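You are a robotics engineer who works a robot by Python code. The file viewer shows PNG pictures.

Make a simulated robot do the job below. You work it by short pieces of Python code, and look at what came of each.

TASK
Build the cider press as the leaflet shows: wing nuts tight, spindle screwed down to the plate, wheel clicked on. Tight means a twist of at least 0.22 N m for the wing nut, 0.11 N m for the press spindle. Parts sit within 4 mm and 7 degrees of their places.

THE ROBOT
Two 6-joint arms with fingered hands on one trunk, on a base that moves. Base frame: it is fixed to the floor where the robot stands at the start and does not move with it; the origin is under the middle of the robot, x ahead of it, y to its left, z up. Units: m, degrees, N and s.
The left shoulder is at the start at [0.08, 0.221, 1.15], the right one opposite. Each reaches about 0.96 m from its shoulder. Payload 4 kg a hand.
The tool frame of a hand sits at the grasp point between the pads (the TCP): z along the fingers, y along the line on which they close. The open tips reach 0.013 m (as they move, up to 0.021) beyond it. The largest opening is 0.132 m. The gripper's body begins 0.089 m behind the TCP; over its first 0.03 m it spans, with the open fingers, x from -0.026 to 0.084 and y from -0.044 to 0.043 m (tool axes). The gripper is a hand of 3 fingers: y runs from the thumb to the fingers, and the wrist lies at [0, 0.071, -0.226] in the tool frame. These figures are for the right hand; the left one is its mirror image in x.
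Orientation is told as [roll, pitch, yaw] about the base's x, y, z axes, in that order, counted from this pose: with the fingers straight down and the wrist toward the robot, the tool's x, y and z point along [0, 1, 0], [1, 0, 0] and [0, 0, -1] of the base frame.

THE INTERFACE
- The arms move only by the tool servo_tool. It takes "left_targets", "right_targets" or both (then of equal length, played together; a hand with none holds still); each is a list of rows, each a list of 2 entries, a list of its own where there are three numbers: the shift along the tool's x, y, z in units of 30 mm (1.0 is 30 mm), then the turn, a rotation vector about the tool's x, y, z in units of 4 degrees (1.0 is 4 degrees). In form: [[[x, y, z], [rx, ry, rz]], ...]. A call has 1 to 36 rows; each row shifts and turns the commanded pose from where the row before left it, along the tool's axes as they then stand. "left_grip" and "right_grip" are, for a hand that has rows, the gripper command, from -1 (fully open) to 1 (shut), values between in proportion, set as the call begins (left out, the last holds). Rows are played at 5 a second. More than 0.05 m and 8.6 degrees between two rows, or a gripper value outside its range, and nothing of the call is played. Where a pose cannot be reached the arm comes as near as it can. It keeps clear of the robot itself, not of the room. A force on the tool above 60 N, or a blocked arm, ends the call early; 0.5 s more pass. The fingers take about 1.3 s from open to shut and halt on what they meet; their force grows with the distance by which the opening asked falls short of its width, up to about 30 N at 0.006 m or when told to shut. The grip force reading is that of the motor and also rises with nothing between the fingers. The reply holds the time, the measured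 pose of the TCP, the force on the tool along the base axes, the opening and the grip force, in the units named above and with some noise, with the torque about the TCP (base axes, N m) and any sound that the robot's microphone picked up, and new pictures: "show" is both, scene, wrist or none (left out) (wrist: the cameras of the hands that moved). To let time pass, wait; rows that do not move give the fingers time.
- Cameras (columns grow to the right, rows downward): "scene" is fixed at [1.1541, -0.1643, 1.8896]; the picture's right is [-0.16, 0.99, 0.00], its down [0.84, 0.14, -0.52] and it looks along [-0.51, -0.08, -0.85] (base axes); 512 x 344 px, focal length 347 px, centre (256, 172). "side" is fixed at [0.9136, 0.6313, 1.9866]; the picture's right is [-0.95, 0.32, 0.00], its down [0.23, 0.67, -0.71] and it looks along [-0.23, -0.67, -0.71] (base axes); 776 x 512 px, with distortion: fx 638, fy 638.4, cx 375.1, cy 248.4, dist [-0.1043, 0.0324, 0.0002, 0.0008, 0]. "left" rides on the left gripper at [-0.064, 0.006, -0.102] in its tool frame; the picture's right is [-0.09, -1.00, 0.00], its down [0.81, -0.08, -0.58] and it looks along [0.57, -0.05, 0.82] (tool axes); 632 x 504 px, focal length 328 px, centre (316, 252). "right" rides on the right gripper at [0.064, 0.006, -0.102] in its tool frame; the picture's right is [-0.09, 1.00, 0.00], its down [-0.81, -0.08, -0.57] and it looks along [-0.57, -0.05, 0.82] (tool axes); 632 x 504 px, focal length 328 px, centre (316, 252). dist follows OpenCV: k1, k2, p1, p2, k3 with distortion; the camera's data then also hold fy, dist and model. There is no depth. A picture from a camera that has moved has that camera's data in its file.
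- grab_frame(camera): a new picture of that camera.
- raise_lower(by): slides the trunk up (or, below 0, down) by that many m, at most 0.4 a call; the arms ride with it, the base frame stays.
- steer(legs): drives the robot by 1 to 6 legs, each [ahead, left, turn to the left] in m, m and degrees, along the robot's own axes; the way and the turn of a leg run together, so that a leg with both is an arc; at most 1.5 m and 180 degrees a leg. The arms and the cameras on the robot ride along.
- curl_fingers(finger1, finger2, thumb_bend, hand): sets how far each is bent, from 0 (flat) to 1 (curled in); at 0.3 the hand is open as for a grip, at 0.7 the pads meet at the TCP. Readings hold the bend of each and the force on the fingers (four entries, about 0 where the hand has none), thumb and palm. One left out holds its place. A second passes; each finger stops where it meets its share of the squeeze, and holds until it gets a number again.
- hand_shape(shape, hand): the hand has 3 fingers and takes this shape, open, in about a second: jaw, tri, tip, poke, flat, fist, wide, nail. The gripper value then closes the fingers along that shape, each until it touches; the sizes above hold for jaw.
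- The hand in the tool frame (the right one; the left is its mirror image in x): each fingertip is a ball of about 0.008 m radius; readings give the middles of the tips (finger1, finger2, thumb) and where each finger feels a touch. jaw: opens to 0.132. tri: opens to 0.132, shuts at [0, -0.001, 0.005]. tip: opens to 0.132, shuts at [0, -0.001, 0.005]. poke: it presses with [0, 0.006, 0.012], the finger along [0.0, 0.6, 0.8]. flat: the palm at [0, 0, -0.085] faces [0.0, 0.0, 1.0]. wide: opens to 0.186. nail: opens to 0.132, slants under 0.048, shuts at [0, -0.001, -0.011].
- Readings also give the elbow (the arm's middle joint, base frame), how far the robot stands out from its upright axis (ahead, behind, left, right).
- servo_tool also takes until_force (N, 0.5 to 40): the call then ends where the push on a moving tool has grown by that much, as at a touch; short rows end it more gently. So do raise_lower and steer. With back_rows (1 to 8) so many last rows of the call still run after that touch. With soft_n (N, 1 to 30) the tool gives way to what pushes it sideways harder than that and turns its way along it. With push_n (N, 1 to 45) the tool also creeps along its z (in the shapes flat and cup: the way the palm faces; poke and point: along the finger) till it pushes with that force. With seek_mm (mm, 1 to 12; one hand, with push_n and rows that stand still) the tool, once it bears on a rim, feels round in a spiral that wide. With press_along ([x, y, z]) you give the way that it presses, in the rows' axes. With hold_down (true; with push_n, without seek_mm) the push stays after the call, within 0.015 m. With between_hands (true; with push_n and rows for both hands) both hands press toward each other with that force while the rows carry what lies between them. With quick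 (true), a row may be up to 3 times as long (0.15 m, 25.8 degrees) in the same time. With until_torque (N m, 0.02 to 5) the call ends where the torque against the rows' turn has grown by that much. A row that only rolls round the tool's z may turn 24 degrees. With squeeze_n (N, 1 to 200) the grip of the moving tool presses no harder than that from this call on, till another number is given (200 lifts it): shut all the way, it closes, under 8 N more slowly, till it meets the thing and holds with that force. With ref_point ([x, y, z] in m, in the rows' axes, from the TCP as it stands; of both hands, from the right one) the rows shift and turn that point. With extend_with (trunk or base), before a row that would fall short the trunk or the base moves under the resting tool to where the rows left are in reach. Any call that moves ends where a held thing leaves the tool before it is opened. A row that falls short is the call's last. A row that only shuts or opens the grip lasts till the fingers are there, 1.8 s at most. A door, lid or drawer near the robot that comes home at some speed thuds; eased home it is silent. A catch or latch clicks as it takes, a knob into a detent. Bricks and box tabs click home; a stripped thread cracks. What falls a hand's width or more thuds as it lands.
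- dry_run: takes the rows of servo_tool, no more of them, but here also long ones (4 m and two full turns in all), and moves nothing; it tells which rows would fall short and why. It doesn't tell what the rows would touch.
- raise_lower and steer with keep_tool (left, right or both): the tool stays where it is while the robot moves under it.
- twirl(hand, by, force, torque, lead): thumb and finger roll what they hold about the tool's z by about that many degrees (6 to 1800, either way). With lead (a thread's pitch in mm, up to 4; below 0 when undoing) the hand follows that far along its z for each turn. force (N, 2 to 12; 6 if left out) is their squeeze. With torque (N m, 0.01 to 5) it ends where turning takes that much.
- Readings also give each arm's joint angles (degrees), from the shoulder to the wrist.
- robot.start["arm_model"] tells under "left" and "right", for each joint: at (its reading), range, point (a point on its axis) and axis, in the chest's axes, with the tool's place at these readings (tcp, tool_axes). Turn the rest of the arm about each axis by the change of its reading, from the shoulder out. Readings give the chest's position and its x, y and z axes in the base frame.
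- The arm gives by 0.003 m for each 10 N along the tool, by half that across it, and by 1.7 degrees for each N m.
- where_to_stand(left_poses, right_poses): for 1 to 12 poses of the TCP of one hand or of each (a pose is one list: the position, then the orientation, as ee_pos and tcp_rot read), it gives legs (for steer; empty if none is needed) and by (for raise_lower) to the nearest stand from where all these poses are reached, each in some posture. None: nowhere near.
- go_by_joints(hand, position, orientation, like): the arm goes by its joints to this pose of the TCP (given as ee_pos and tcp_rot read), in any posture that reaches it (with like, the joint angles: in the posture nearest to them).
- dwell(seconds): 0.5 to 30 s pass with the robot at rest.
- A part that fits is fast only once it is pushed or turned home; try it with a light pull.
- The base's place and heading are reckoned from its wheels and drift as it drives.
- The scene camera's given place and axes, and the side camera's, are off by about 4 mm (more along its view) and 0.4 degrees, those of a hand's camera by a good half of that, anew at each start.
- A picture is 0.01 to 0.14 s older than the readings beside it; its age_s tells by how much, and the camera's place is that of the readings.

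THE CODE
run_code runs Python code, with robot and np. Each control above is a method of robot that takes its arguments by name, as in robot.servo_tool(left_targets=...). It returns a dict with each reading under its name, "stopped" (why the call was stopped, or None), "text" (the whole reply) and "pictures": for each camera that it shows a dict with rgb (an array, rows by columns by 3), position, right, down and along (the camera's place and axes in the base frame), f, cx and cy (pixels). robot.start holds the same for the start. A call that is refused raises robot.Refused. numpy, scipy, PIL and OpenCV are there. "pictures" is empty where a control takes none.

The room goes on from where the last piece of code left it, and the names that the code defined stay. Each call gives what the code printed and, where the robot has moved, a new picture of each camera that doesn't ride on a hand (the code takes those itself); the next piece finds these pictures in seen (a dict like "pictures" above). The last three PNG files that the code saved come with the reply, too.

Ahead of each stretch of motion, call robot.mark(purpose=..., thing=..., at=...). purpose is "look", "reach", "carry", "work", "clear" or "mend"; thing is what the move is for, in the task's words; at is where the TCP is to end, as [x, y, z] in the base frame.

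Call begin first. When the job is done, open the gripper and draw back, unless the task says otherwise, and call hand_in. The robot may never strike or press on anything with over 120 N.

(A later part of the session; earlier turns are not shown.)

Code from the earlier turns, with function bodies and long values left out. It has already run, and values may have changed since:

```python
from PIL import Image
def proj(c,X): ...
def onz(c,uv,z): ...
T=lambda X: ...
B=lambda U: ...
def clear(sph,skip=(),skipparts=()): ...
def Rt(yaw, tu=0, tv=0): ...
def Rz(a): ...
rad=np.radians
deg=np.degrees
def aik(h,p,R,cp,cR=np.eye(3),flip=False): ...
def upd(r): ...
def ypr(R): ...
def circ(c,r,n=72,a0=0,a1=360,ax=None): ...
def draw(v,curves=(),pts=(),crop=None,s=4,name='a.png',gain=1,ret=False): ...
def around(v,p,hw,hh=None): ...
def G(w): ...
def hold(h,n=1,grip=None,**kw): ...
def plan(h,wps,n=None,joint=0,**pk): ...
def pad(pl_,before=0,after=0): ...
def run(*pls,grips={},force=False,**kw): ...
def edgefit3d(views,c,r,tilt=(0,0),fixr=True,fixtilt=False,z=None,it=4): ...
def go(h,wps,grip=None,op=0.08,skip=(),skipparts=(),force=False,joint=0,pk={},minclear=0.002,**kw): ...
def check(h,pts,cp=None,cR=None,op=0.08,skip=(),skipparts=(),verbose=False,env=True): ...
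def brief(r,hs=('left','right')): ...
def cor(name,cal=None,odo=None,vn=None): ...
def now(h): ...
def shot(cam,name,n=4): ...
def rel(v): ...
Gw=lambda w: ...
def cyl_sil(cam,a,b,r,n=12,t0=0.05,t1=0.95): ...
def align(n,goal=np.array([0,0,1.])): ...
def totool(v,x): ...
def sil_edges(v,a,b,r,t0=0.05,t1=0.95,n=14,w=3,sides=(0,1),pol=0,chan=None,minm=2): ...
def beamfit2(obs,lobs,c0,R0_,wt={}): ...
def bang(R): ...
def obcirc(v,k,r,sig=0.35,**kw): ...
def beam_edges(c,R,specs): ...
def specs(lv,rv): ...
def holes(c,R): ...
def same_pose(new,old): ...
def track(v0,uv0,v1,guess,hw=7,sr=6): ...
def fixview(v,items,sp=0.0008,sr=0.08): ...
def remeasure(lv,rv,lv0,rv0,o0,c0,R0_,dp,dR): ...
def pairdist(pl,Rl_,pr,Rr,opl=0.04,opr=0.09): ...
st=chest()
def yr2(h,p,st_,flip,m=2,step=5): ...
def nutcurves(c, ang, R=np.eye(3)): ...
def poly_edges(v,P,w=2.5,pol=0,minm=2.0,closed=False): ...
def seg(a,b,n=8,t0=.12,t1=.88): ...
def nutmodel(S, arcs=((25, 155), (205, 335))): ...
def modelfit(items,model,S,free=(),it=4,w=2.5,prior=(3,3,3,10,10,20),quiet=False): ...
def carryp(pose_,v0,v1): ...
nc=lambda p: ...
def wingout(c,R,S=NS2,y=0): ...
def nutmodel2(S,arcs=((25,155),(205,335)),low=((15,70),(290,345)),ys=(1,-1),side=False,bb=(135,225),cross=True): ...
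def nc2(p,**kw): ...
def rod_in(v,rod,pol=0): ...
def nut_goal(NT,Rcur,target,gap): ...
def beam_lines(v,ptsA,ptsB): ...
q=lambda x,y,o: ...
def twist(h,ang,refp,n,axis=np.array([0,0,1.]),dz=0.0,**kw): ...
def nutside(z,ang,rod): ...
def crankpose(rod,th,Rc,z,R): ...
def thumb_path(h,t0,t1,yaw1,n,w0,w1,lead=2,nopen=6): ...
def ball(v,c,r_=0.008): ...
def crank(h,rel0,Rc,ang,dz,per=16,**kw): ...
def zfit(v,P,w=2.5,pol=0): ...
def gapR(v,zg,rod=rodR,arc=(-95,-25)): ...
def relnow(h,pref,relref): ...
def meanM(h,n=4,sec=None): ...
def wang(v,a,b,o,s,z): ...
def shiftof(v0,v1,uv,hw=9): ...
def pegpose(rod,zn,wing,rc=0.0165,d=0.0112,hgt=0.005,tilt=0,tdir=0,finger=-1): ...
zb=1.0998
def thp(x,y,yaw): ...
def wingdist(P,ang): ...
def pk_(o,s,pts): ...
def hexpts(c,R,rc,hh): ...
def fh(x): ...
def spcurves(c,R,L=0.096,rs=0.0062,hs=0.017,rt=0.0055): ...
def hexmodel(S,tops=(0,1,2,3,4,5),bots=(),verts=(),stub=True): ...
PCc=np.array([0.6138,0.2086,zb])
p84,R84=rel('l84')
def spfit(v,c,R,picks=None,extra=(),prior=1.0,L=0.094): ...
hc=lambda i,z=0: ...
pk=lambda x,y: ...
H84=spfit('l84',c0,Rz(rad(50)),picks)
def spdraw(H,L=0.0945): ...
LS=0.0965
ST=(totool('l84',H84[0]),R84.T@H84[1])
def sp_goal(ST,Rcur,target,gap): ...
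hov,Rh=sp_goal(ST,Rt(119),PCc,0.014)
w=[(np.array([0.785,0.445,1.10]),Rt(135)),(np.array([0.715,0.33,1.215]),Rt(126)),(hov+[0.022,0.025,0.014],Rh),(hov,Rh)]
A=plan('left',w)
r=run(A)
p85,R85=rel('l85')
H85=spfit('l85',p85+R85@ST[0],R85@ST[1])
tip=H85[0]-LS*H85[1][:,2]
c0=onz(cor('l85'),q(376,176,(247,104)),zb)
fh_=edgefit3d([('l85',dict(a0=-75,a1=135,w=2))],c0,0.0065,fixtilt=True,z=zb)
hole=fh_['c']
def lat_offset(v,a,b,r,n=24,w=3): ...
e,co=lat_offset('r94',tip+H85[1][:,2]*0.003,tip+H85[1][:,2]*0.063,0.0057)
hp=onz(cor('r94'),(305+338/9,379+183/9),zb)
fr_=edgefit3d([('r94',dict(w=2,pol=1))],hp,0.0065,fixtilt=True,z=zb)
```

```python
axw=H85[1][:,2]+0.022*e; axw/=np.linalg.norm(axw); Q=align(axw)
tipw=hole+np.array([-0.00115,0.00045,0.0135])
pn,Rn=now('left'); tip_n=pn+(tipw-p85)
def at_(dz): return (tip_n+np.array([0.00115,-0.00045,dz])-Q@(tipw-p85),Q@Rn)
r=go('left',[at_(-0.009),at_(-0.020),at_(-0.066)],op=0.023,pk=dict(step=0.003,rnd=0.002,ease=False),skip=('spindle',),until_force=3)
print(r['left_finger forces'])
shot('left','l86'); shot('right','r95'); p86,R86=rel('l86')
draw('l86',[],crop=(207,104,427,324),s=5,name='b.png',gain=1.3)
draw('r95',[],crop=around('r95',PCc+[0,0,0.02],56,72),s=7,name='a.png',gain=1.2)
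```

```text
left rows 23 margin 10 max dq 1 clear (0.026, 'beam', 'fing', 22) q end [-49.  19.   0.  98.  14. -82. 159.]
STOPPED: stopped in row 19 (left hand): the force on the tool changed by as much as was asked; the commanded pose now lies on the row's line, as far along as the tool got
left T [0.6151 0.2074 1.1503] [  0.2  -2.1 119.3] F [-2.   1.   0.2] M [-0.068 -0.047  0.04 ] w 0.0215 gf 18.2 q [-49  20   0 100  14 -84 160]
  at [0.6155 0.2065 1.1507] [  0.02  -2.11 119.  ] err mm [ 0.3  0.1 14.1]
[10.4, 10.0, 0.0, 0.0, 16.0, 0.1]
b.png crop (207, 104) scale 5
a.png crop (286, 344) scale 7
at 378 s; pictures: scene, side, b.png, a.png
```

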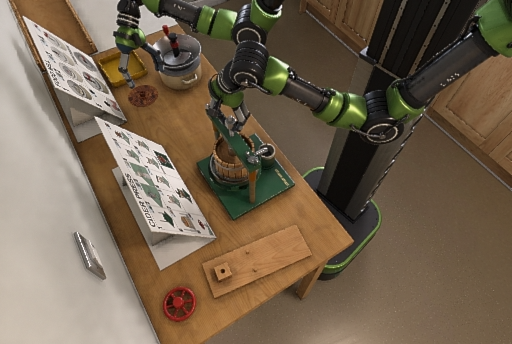

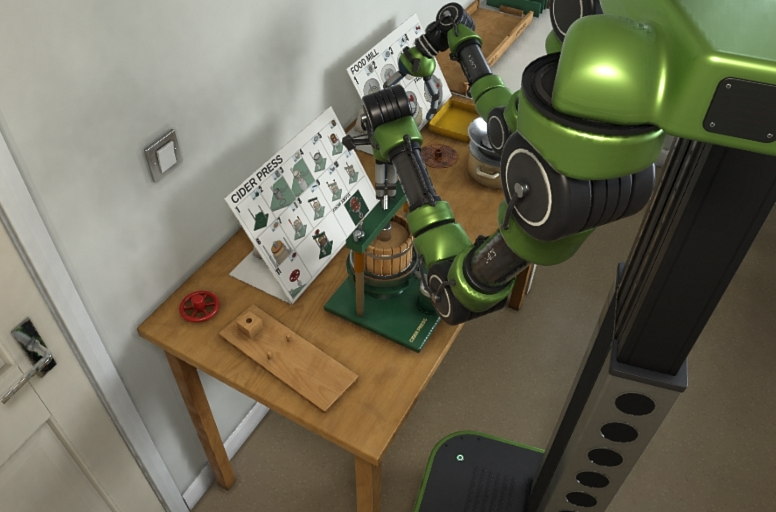

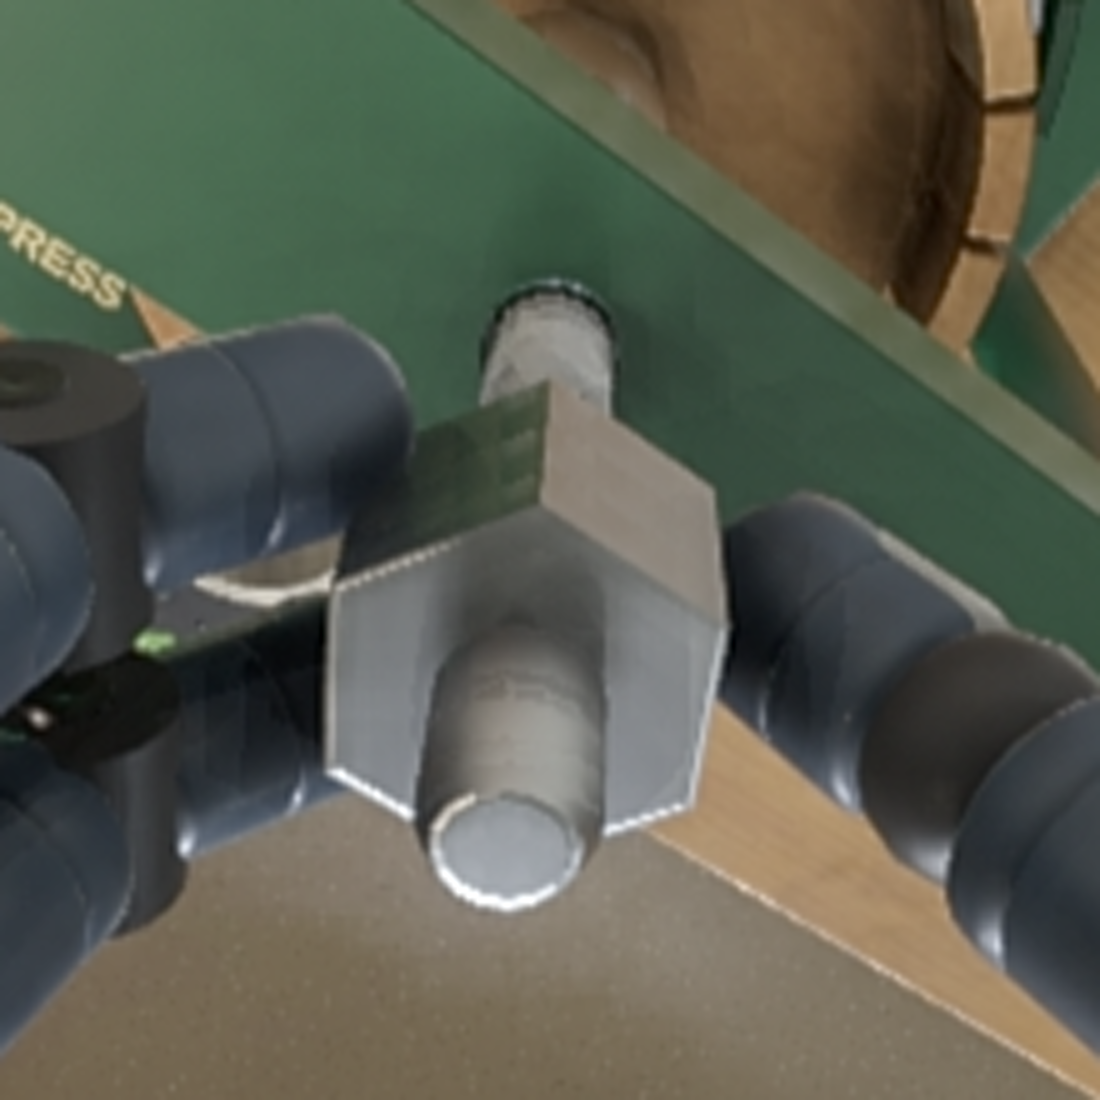

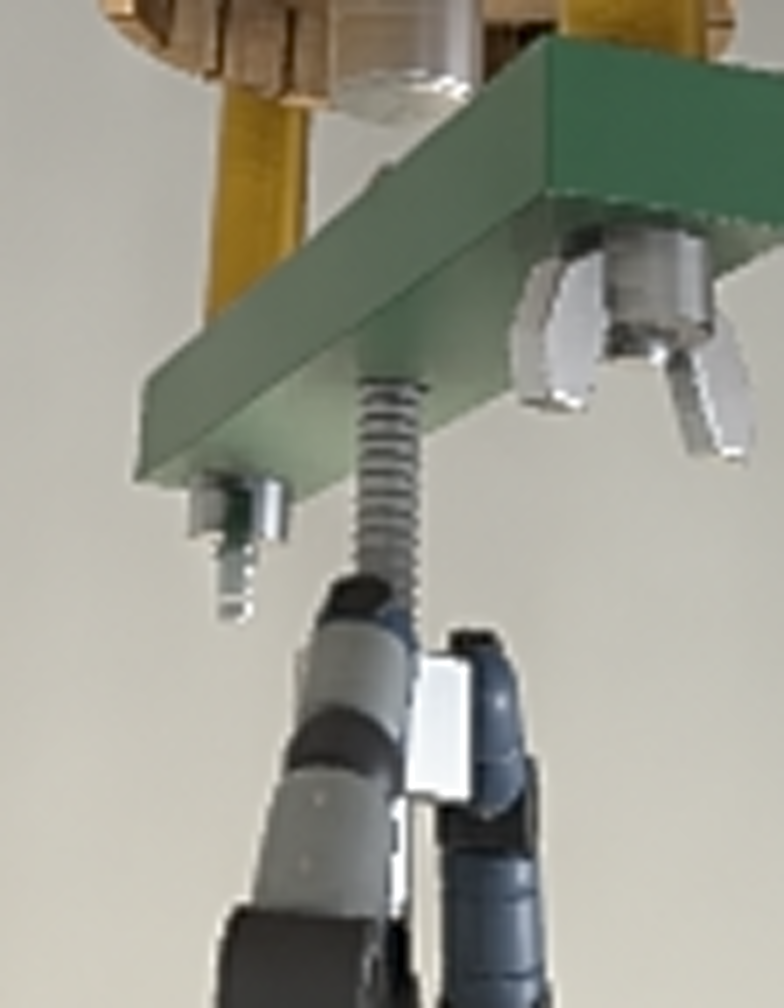

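```python
robot.mark(purpose='work',thing='press spindle',at=[float(x) for x in B(PCc+[0,0,0.062])])
r=twist('left',26,[0.0,0.0028,0.0045],5,soft_n=2,until_torque=0.12)
r=hold('left',2); print(T(r['left_mean force']))
shot('left','l87'); shot('right','r96'); p87,R87=rel('l87')
H87=spfit('l87',p87+R87@ST[0],R87@ST[1],L=0.06)
draw('l87',spdraw(H87,0.06),crop=(207,104,427,324),s=5,name='b.png',gain=1.3)
draw('r96',spdraw(H87,LS),crop=around('r95',PCc+[0,0,0.02],56,72),s=7,name='a.png',gain=1.2)
```

```text
left T [0.6144 0.2082 1.1506] [-0.3 -2.1 93.3] F [-2.7  1.8  0. ] M [-0.097 -0.034  0.03 ] w 0.0215 gf 17.8 q [-46  22   0  97  29 -92 136]
[10.1, 10.7, 0.0, 0.0, 15.6, 0.0]
left T [0.6144 0.2082 1.1506] [-0.2 -2.1 93.3] F [-2.5  1.5 -0.7] M [-0.09  -0.027  0.02 ] w 0.0215 gf 18.3 q [-46  22   0  97  29 -92 136]
[-2.2397  2.1016 -0.65  ]
l87 med 0.3 top in tool [ 0.0007  0.0034 -0.0076] axis [ 0.0269  0.0373 -0.9989] x [-0.9994 -0.0189 -0.0276] world axis [-0.0303 -0.0012  0.9995]
b.png crop (207, 104) scale 5
a.png crop (286, 344) scale 7
at 380 s; pictures: scene, side, b.png, a.png
```

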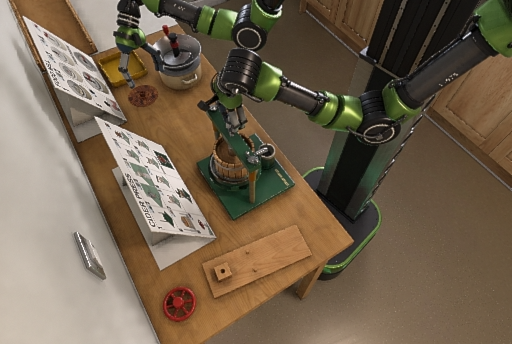

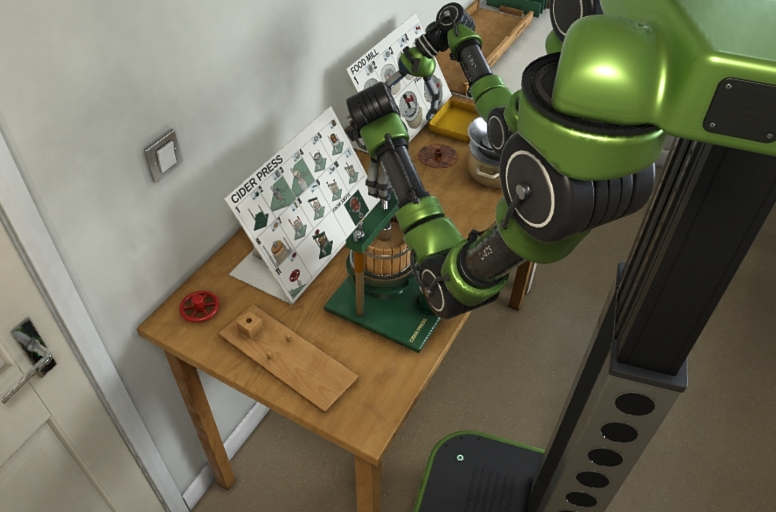

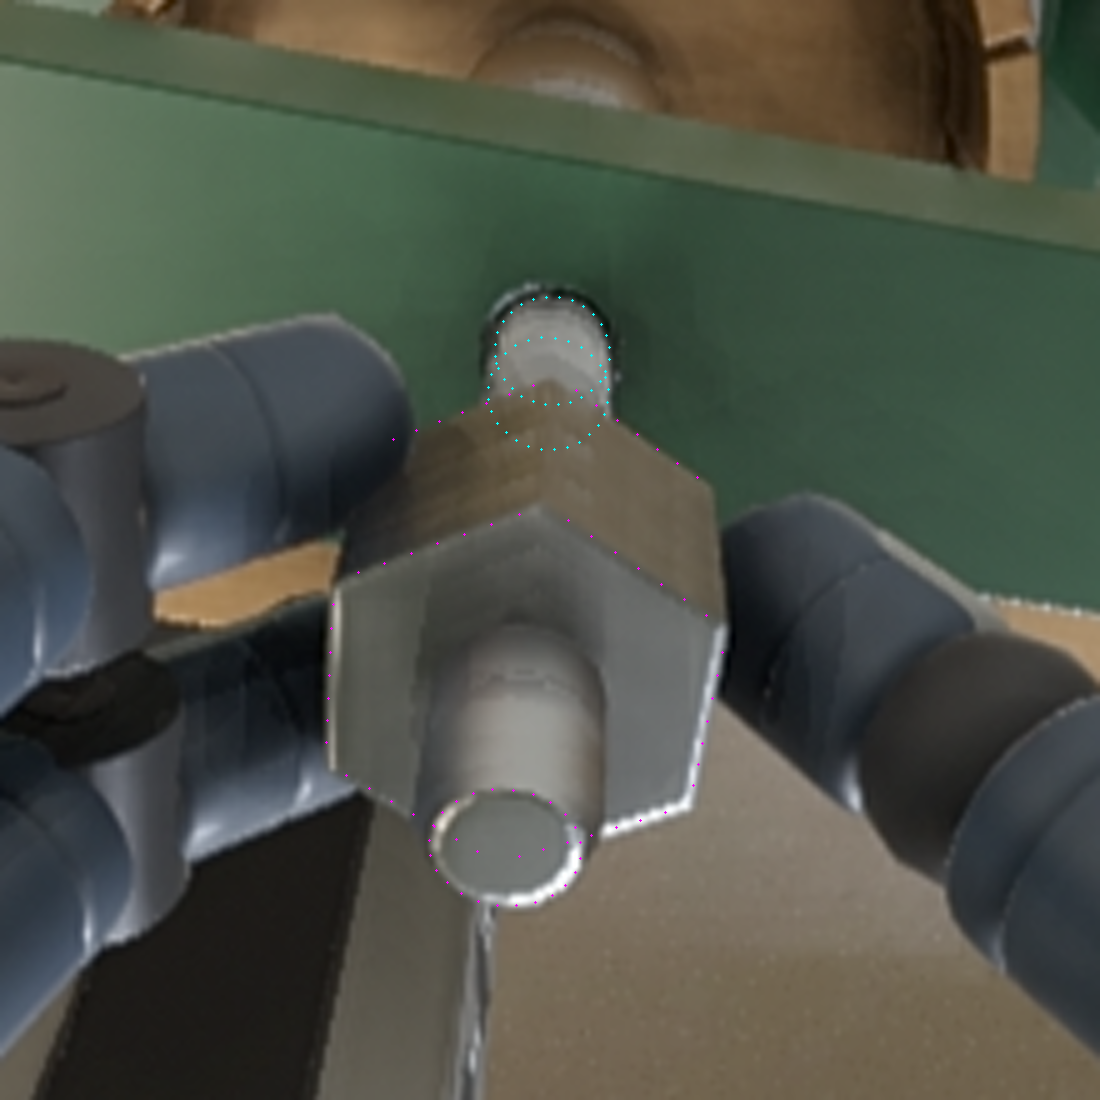

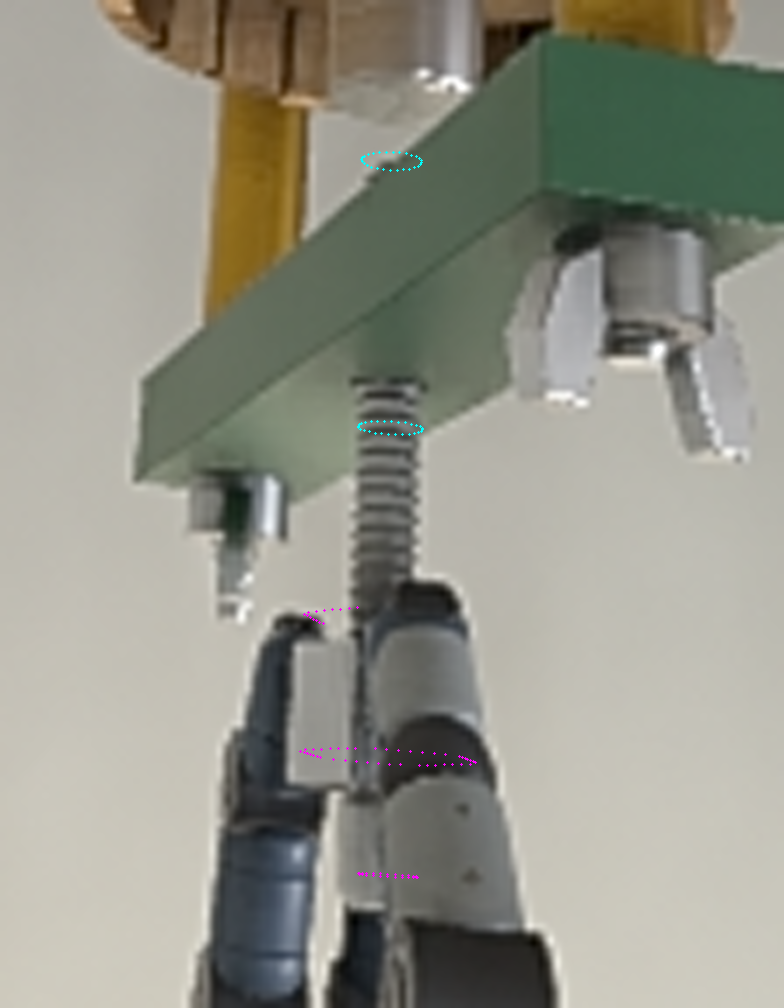

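```python
print(p87,H87[0])
r=upd(robot.hand_shape(shape='tip',hand='left')); brief(r,('left',)); print(r['left_fingertips'],r['left_bend'])
shot('left','l88'); shot('right','r97'); p88,R88=rel('l88')
H88=spfit('l88',p88+R88@totool('l87',H87[0]),R88@R87.T@H87[1],L=0.06)
draw('l88',spdraw(H88,0.06),s=1.8,name='b.png',gain=1.3)
draw('r97',spdraw(H88,LS),crop=around('r95',PCc+[0,0,0.02],76,72),s=7,name='a.png',gain=1.2)
```

```text
[0.614  0.206  1.1496] [0.6131 0.2091 1.1572]
left T [0.6155 0.2053 1.1506] [-0.3 -2.1 93.3] F [-0.1 -0.1 -1.7] M [-0.001  0.014  0.01 ] w 0.1315 gf 0.0 q [-47  22   0  97  28 -92 137]
[[-0.0121, 0.067, 0.0086], [0.0126, 0.0691, 0.0066], [0.0005, -0.0716, 0.0047]] [0.34, 0.33, 0.3]
l88 med 0.22 top in tool [ 0.0009  0.0052 -0.0074] axis [ 0.0211  0.0418 -0.9989] x [-0.9998 -0.0053 -0.0214] world axis [-0.0256  0.002   0.9997]
b.png crop (0, 0) scale 1.8
a.png crop (266, 344) scale 7
at 381 s; pictures: scene, side, b.png, a.png
```

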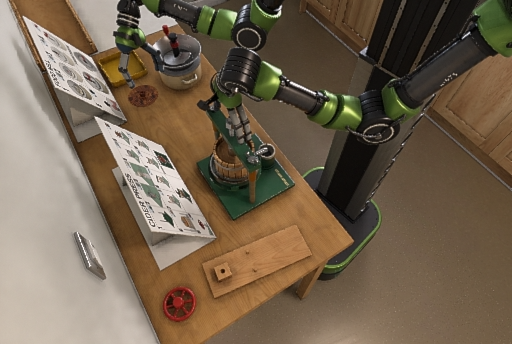

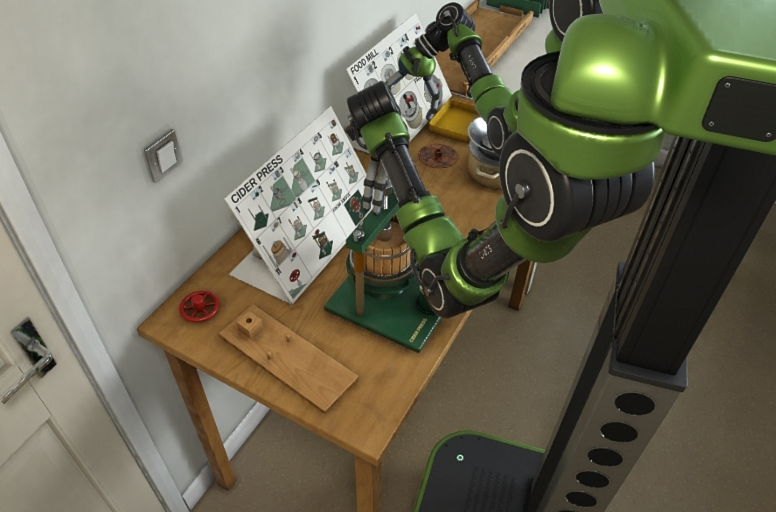

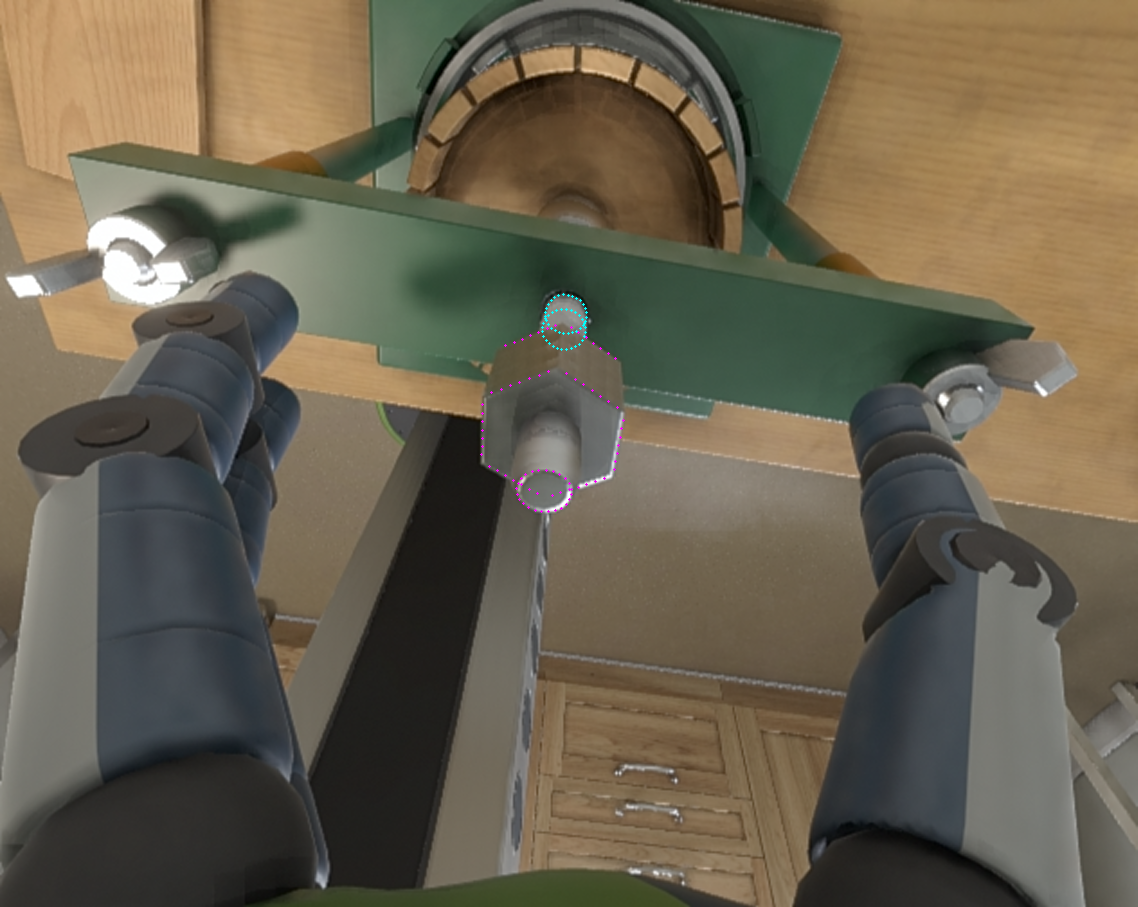

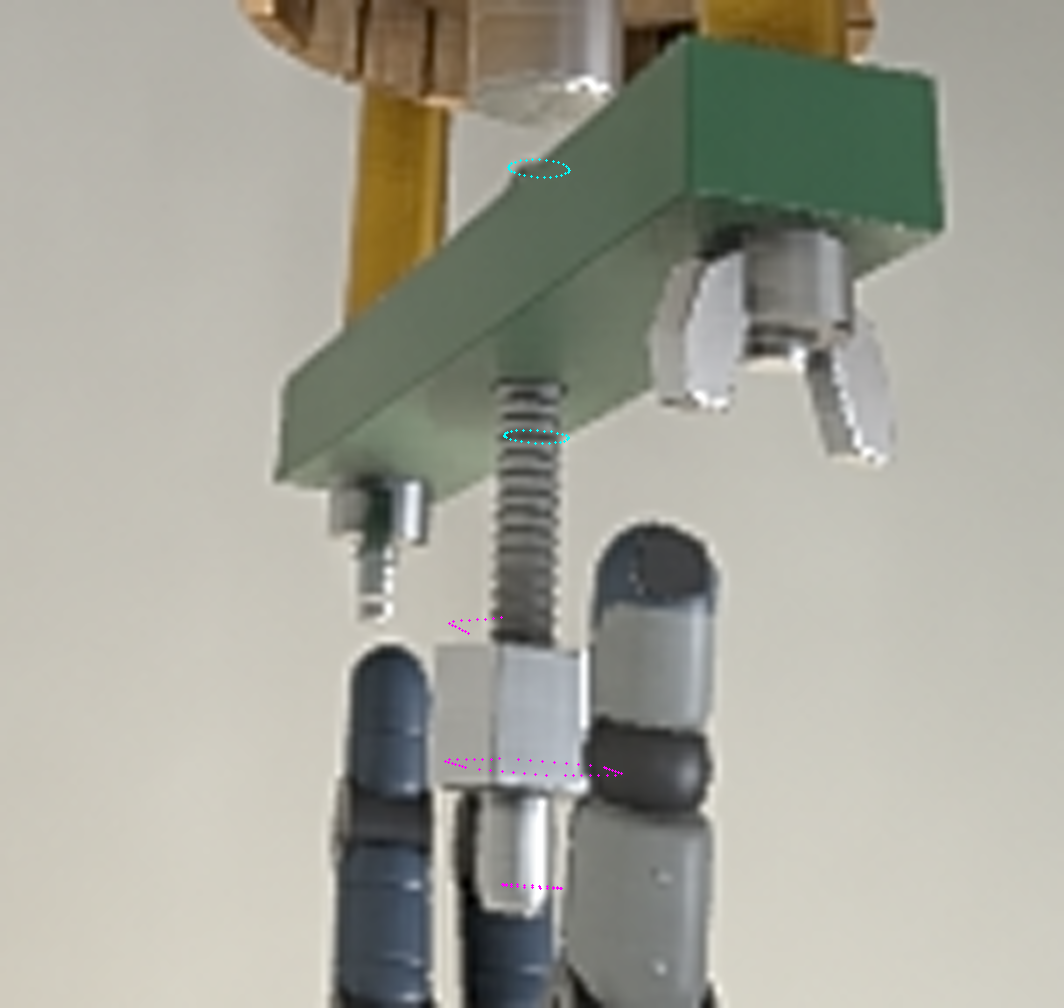

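```python
hexT=np.array([-0.0012,0.0050,-0.0104])
pn,Rn=now('left'); hexW=pn+Rn@hexT; print(hexW)
Rg=Rt(120); pg=hexW-Rg@np.array([0,0.0034,0.0160])
r=go('left',[(pg,Rg)],op=0.034,grip=G(0.034),skip=('spindle',),pk=dict(n=6))
print(r['left_fingertips'],r['left_bend'])
shot('left','l89'); shot('right','r98'); p89,R89=rel('l89')
draw('l89',[circ(p89+R89@np.array([0,0.0034,0.016-0.0160]),0.0047,30),circ(p89+R89@np.array([0,0.0034,0.016]),0.006,30)],crop=(207,124,427,324),s=5,name='b.png',gain=1.3)
draw('r98',[],crop=around('r95',PCc+[0,0,0.04],56,62),s=8,name='a.png',gain=1.2)
```

```text
[0.6147 0.2078 1.1616]
left rows 6 margin 11 max dq 5 clear (0.032, 'nutR', 'fing', 0) q end [-48.  20.   0. 103.  14. -86. 161.]
left T [0.6178 0.2086 1.1778] [  0.1   0.  120.3] F [0.7 0.6 0.2] M [0.007 0.007 0.01 ] w 0.0381 gf 7.0 q [-48  20   0 104  14 -86 161]
  at [0.6179 0.2073 1.1783] [  0.11   0.02 120.03] err mm [1.5 2.4 0.7]
[[-0.012, 0.0258, 0.0046], [0.0126, 0.0257, 0.0045], [0.0001, -0.0259, 0.0033]] [0.59, 0.59, 0.59]
b.png crop (207, 124) scale 5
a.png crop (285, 373) scale 8
at 383 s; pictures: scene, side, b.png, a.png
```

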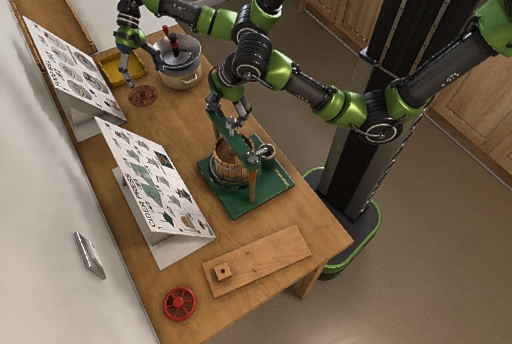

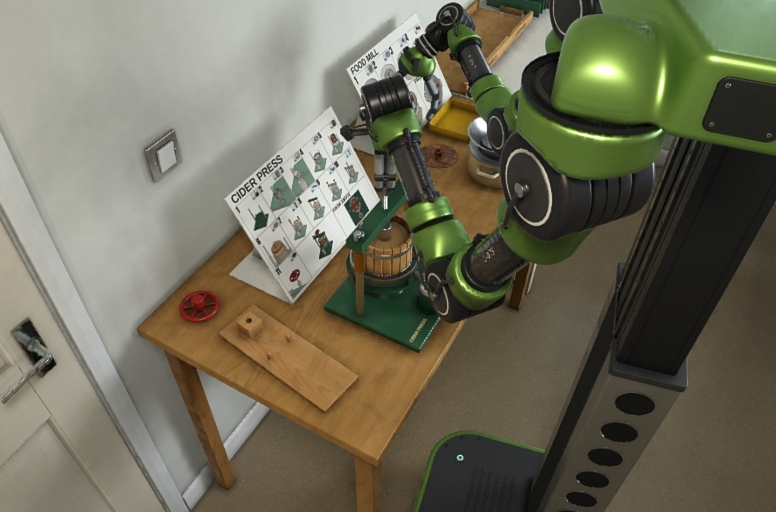

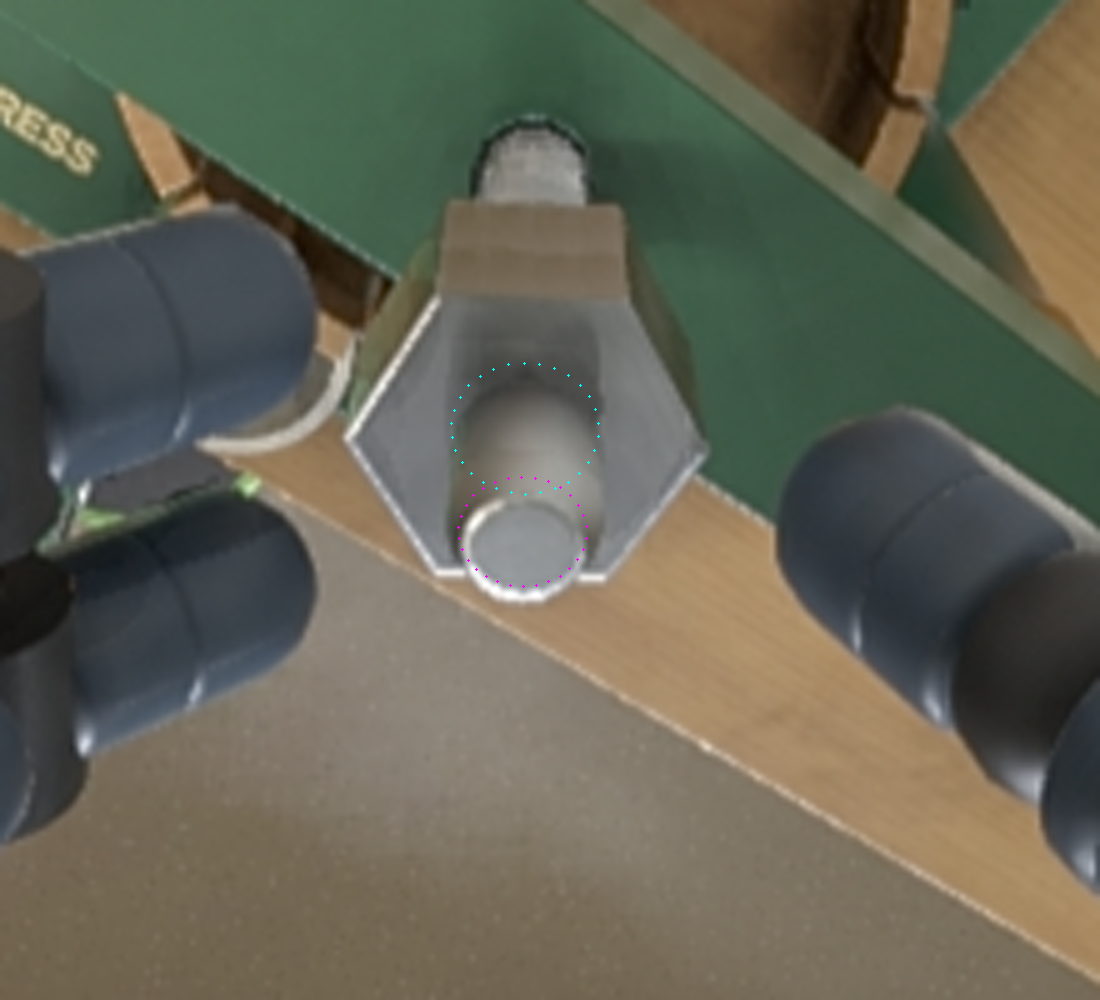

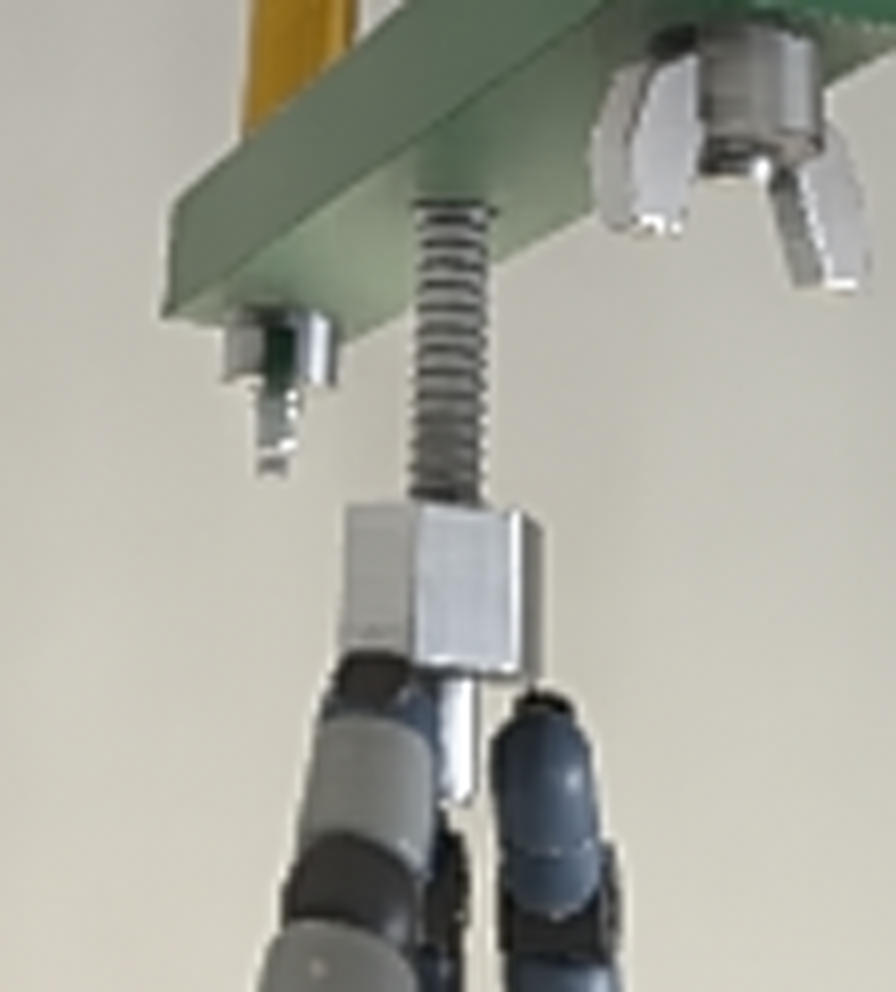

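```python
rows=[[[0.001/0.03,0,0.0005/0.03],[0,0,0]]]+[[[0,0,0],[0,0,0]]]*2
r=upd(robot.servo_tool(left_targets=rows,left_grip=G(0.012))); brief(r,('left',)); print(r['left_fingertips'],r['left_finger forces'])
shot('left','l90')
t0=float(r['clock']) if 'clock' in r else None
r=upd(robot.twirl(hand='left',by=180,force=8,lead=3,torque=0.14)); brief(r,('left',)); print(r['left_fingertips'],r['left_finger forces'],r.get('clock'),t0)
shot('left','l91'); shot('right','r99')
Image.fromarray(np.hstack([draw(v,[],crop=(227,124,407,304),s=4,ret=True,gain=1.3) for v in ('l90','l91')])).save('b.png')
draw('r99',[],crop=around('r95',PCc+[0,0,0.02],56,72),s=7,name='a.png',gain=1.2)
```

```text
left T [0.6171 0.2076 1.176 ] [  0.2  -0.1 120.2] F [ 0.6 -1.6 -1.3] M [ 0.027  0.016 -0.01 ] w 0.011 gf 0.1 q [-49  20   0 104  14 -86 161]
[[-0.0114, 0.0073, 0.0016], [0.0121, 0.0064, 0.0018], [-0.0005, -0.0092, 0.001]] [3.9, 4.0, 0.0, 0.1, 7.8, 0.0]
left T [0.6134 0.2073 1.1784] [  0.3  -0.1 100.1] F [-0.6 -0.4  0.6] M [ 0.008 -0.021 -0.01 ] w 0.01 gf 0.0 q [-46  22   0 102  27 -92 144]
['fingers rolled: 180.0', 'strokes: 6']
[[-0.0121, 0.0137, 0.006], [0.0122, 0.0113, 0.0044], [0.0005, -0.0149, 0.004]] [0.0, 0.1, 0.1, 0.0, 0.0, 0.1] 422.1 383.8
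a.png crop (286, 344) scale 7
at 422 s; pictures: scene, side, b.png, a.png
```

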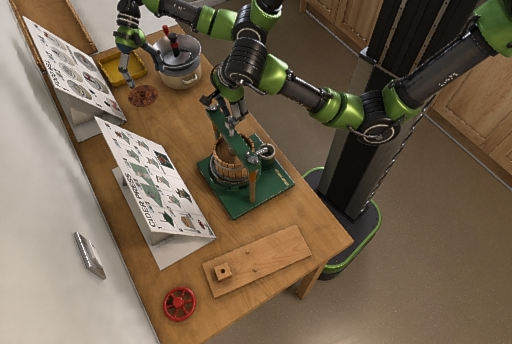

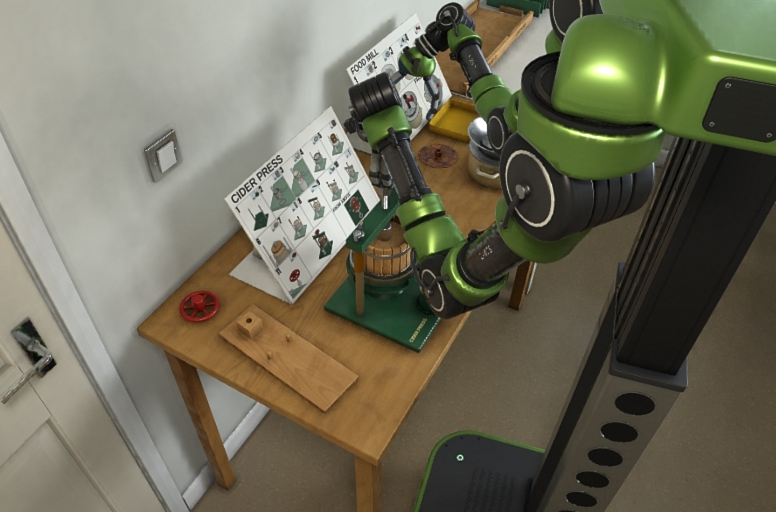

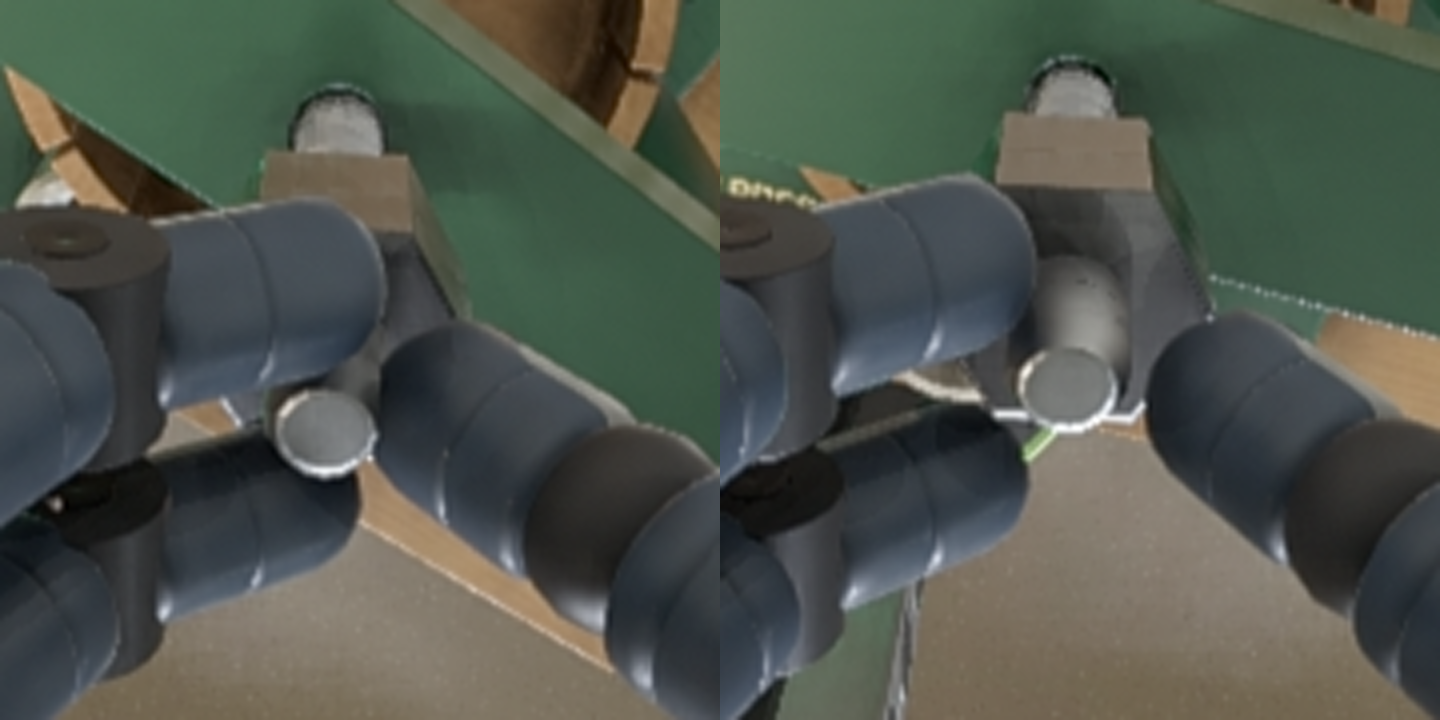

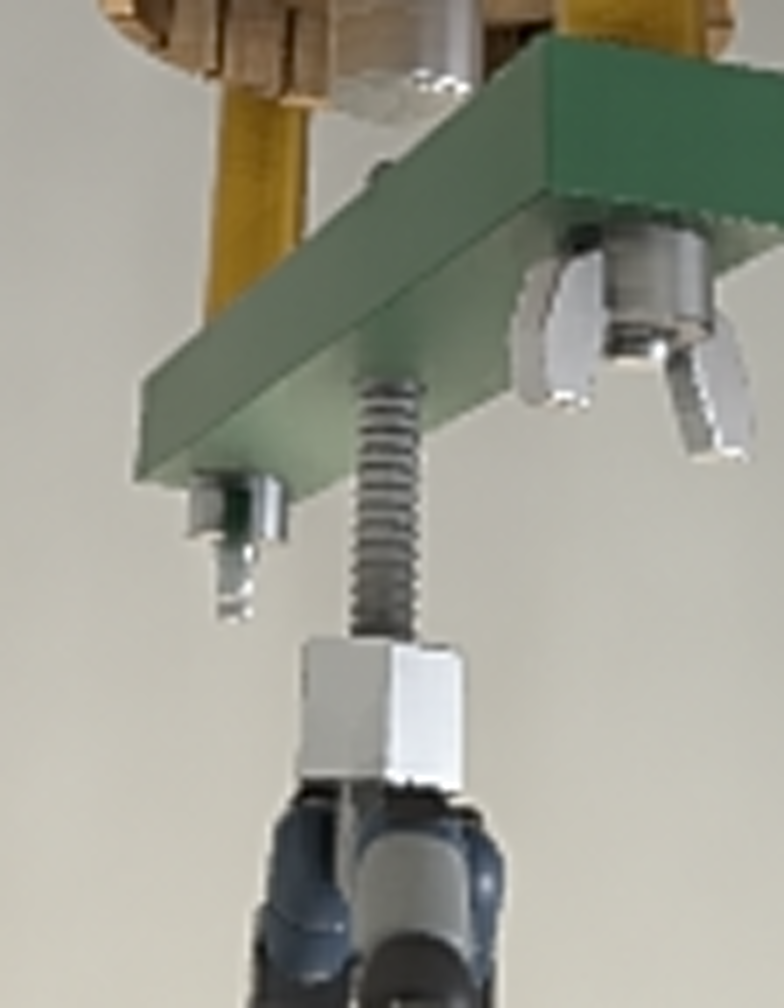

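```python
print(r['text'][-900:])
SPW=np.array([0.6153,0.2103])
for z in (1.175,1.165):
    print(z,[(y,round(aik('left',np.r_[SPW,z]-Rt(y)@np.array([0,0.004,0]),Rt(y),*st,False)['m'],1)) for y in (45,50,55,60,122,126,130)])
rows=[[[0,0,0.0001/0.03],[0,0,15/4]]]*3
try: print(robot.dry_run(left_targets=rows,ref_point=[0,0.004,0.0045])['text'])
except Exception as e: print('refused',e)
def hexz(v):
    """height of the collar's lower face from the right camera"""
    return zfit(v,seg(np.r_[SPW,1.14]+[0.011,-0.006,0],np.r_[SPW,1.14]+[0.007,-0.009,0],5),w=5)[0]*1e-3+1.14, zfit(v,seg(np.r_[SPW,1.14]+[-0.007,-0.0095,0],np.r_[SPW,1.14]+[-0.011,-0.008,0],5),w=5)[0]*1e-3+1.14
print(hexz('r97'),hexz('r98'),hexz('r99'))
```

```text
.4, 21.6, 0.0, 101.7, 27.0, -92.3, 144.0]
left_elbow: [0.5716, 0.0415, 1.2496]
right_ee_pos: [0.3934, -0.6274, 1.1201]
right_tcp_rot: [-18.8, 6.5, 150.8]
right_contact_force: [0.3, 0.4, -1.3]
right_mean force: [0.06, -0.16, 0.27]
right_moment: [-0.02, -0.01, 0.0]
right_width: 0.0924
right_finger_force: 0.0
right_shape: wide
right_bend: [0.42, 0.42, 0.42]
right_finger forces: [0.0, 0.0, 0.0, 0.0, 0.1, 0.1]
right_fingertips: [[0.0112, 0.0533, 0.0047], [-0.0117, 0.054, 0.0049], [0.0, -0.0555, 0.0048]]
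right_joint angles: [53.8, 20.8, 0.0, 88.9, -130.9, 95.8, -44.3]
right_elbow: [0.2783, -0.3086, 1.2461]
trunk travel left (down, up): [-0.837, 0.003]
robot x, y, heading: [0.354, 0.0891, -37.3]
stands out: [0.538, 0.29, 0.319, 0.695]
chest position: [0.3548, 0.0822, 1.5838]
chest axes: [[0.7966, -0.6045, -0.002], [0.6045, 0.7966, 0.002], [0.0004, -0.0028, 1.0]]
fingers rolled: 180.0
strokes: 6
1.175 [(45, np.float64(-2.8)), (50, np.float64(-0.1)), (55, np.float64(2.6)), (60, np.float64(5.2)), (122, np.float64(9.1)), (126, np.float64(5.4)), (130, np.float64(1.6))]
1.165 [(45, np.float64(-1.8)), (50, np.float64(0.9)), (55, np.float64(3.6)), (60, np.float64(6.2)), (122, np.float64(9.5)), (126, np.float64(5.7)), (130, np.float64(1.8))]
every row is in reach
left fingertips at the last pose, as now bent (base frame): [[0.575, -0.329, 1.171], [0.57, -0.306, 1.172], [0.544, -0.321, 1.173]]
(np.float64(1.1423599999999998), np.float64(1.14177)) (np.float64(1.1422599999999998), np.float64(1.14194)) (np.float64(1.14154), np.float64(1.14188))
at 422 s; pictures: scene, side
```

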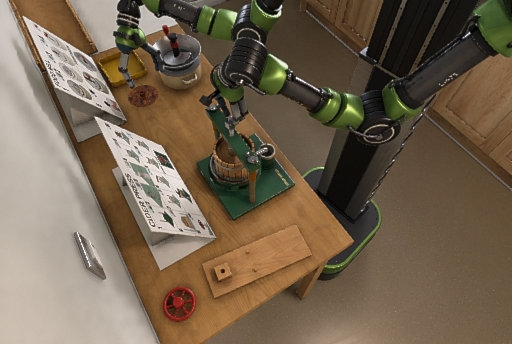

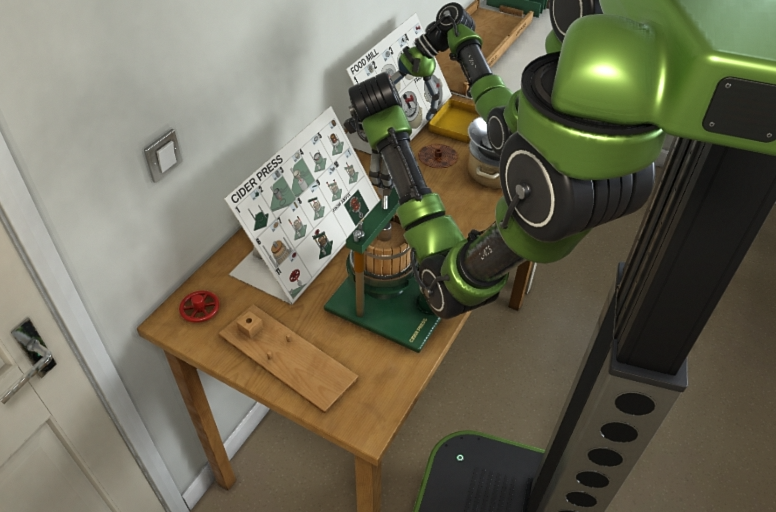

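```python
p91,R91=rel('l91'); zt=1.1613
a_,b_=onz(cor('l91'),(227+(997-720)/4,124+184/4),zt),onz(cor('l91'),(227+(1151-720)/4,124+189/4),zt); dd=a_-b_; fl=deg(np.arctan2(dd[1],dd[0])); print('flat runs along',fl,'length',np.linalg.norm(dd))
stubW=onz(cor('l91'),(313.5,221.3),zt+0.016); print(stubW, totool('l91',stubW))
pn,Rn=now('left'); axW=pn+Rn@totool('l91',stubW); axW[2]=zt
Y0=127.5; AX=np.array([0,0.0022,-0.0055]); Rg=Rt(Y0); pg=axW-Rg@AX
A=plan('left',[(pg+[0,0,0.017],Rt(114)),(pg,Rg)],n=6); pad(A,1,0); check('left',A['pts'],op=0.038,skip=('spindle',))
r=run(A,grips={'left':G(0.038)}); print(r['left_fingertips'],r['left_finger forces'])
shot('left','l92'); shot('right','r100'); p92,R92=rel('l92')
def hextool(c,ang=0,rc=0.0148):
    Rv=np.array([[-1,0,0],[0,1,0],[0,0,-1.]])@Rz(rad(ang)); T_=circ([0,0,0],rc,6); return np.vstack([np.linspace(T_[i],T_[(i+1)%6],8) for i in range(6)]+[circ([0,0,0.0158],0.0045,24)])@Rv.T+c
draw('l92',[p92+hextool(AX)@R92.T],crop=(207,124,427,324),s=5,name='b.png',gain=1.3)
draw('r100',[],crop=around('r95',PCc+[0,0,0.02],56,72),s=7,name='a.png',gain=1.2)
```

```text
flat runs along 103.64330227478598 length 0.014883483833380333
[0.6155 0.2092 1.1773] [-0.0025  0.0029  0.0027]
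left rows 7 margin 4 max dq 5 clear (0.039, 'nutL', 'fing', 5) q end [-49.  18.   0. 102.   9. -82. 168.]
left T [0.6149 0.2094 1.1553] [  0.2   0.1 127.8] F [-0.3  0.7 -0.1] M [ 0.03  -0.027  0.   ] w 0.036 gf 0.1 q [-50  18   0 103   9 -82 168]
  at [0.6158 0.2076 1.1543] [  0.12   0.12 127.44] err mm [-1.1  0.1 -1.5]
[[-0.0124, 0.0261, 0.007], [0.0123, 0.0269, 0.0051], [-0.0008, -0.0276, 0.0052]] [0.0, 0.1, 0.0, 0.1, 0.0, 0.0]
b.png crop (207, 124) scale 5
a.png crop (286, 344) scale 7
at 425 s; pictures: scene, side, b.png, a.png
```

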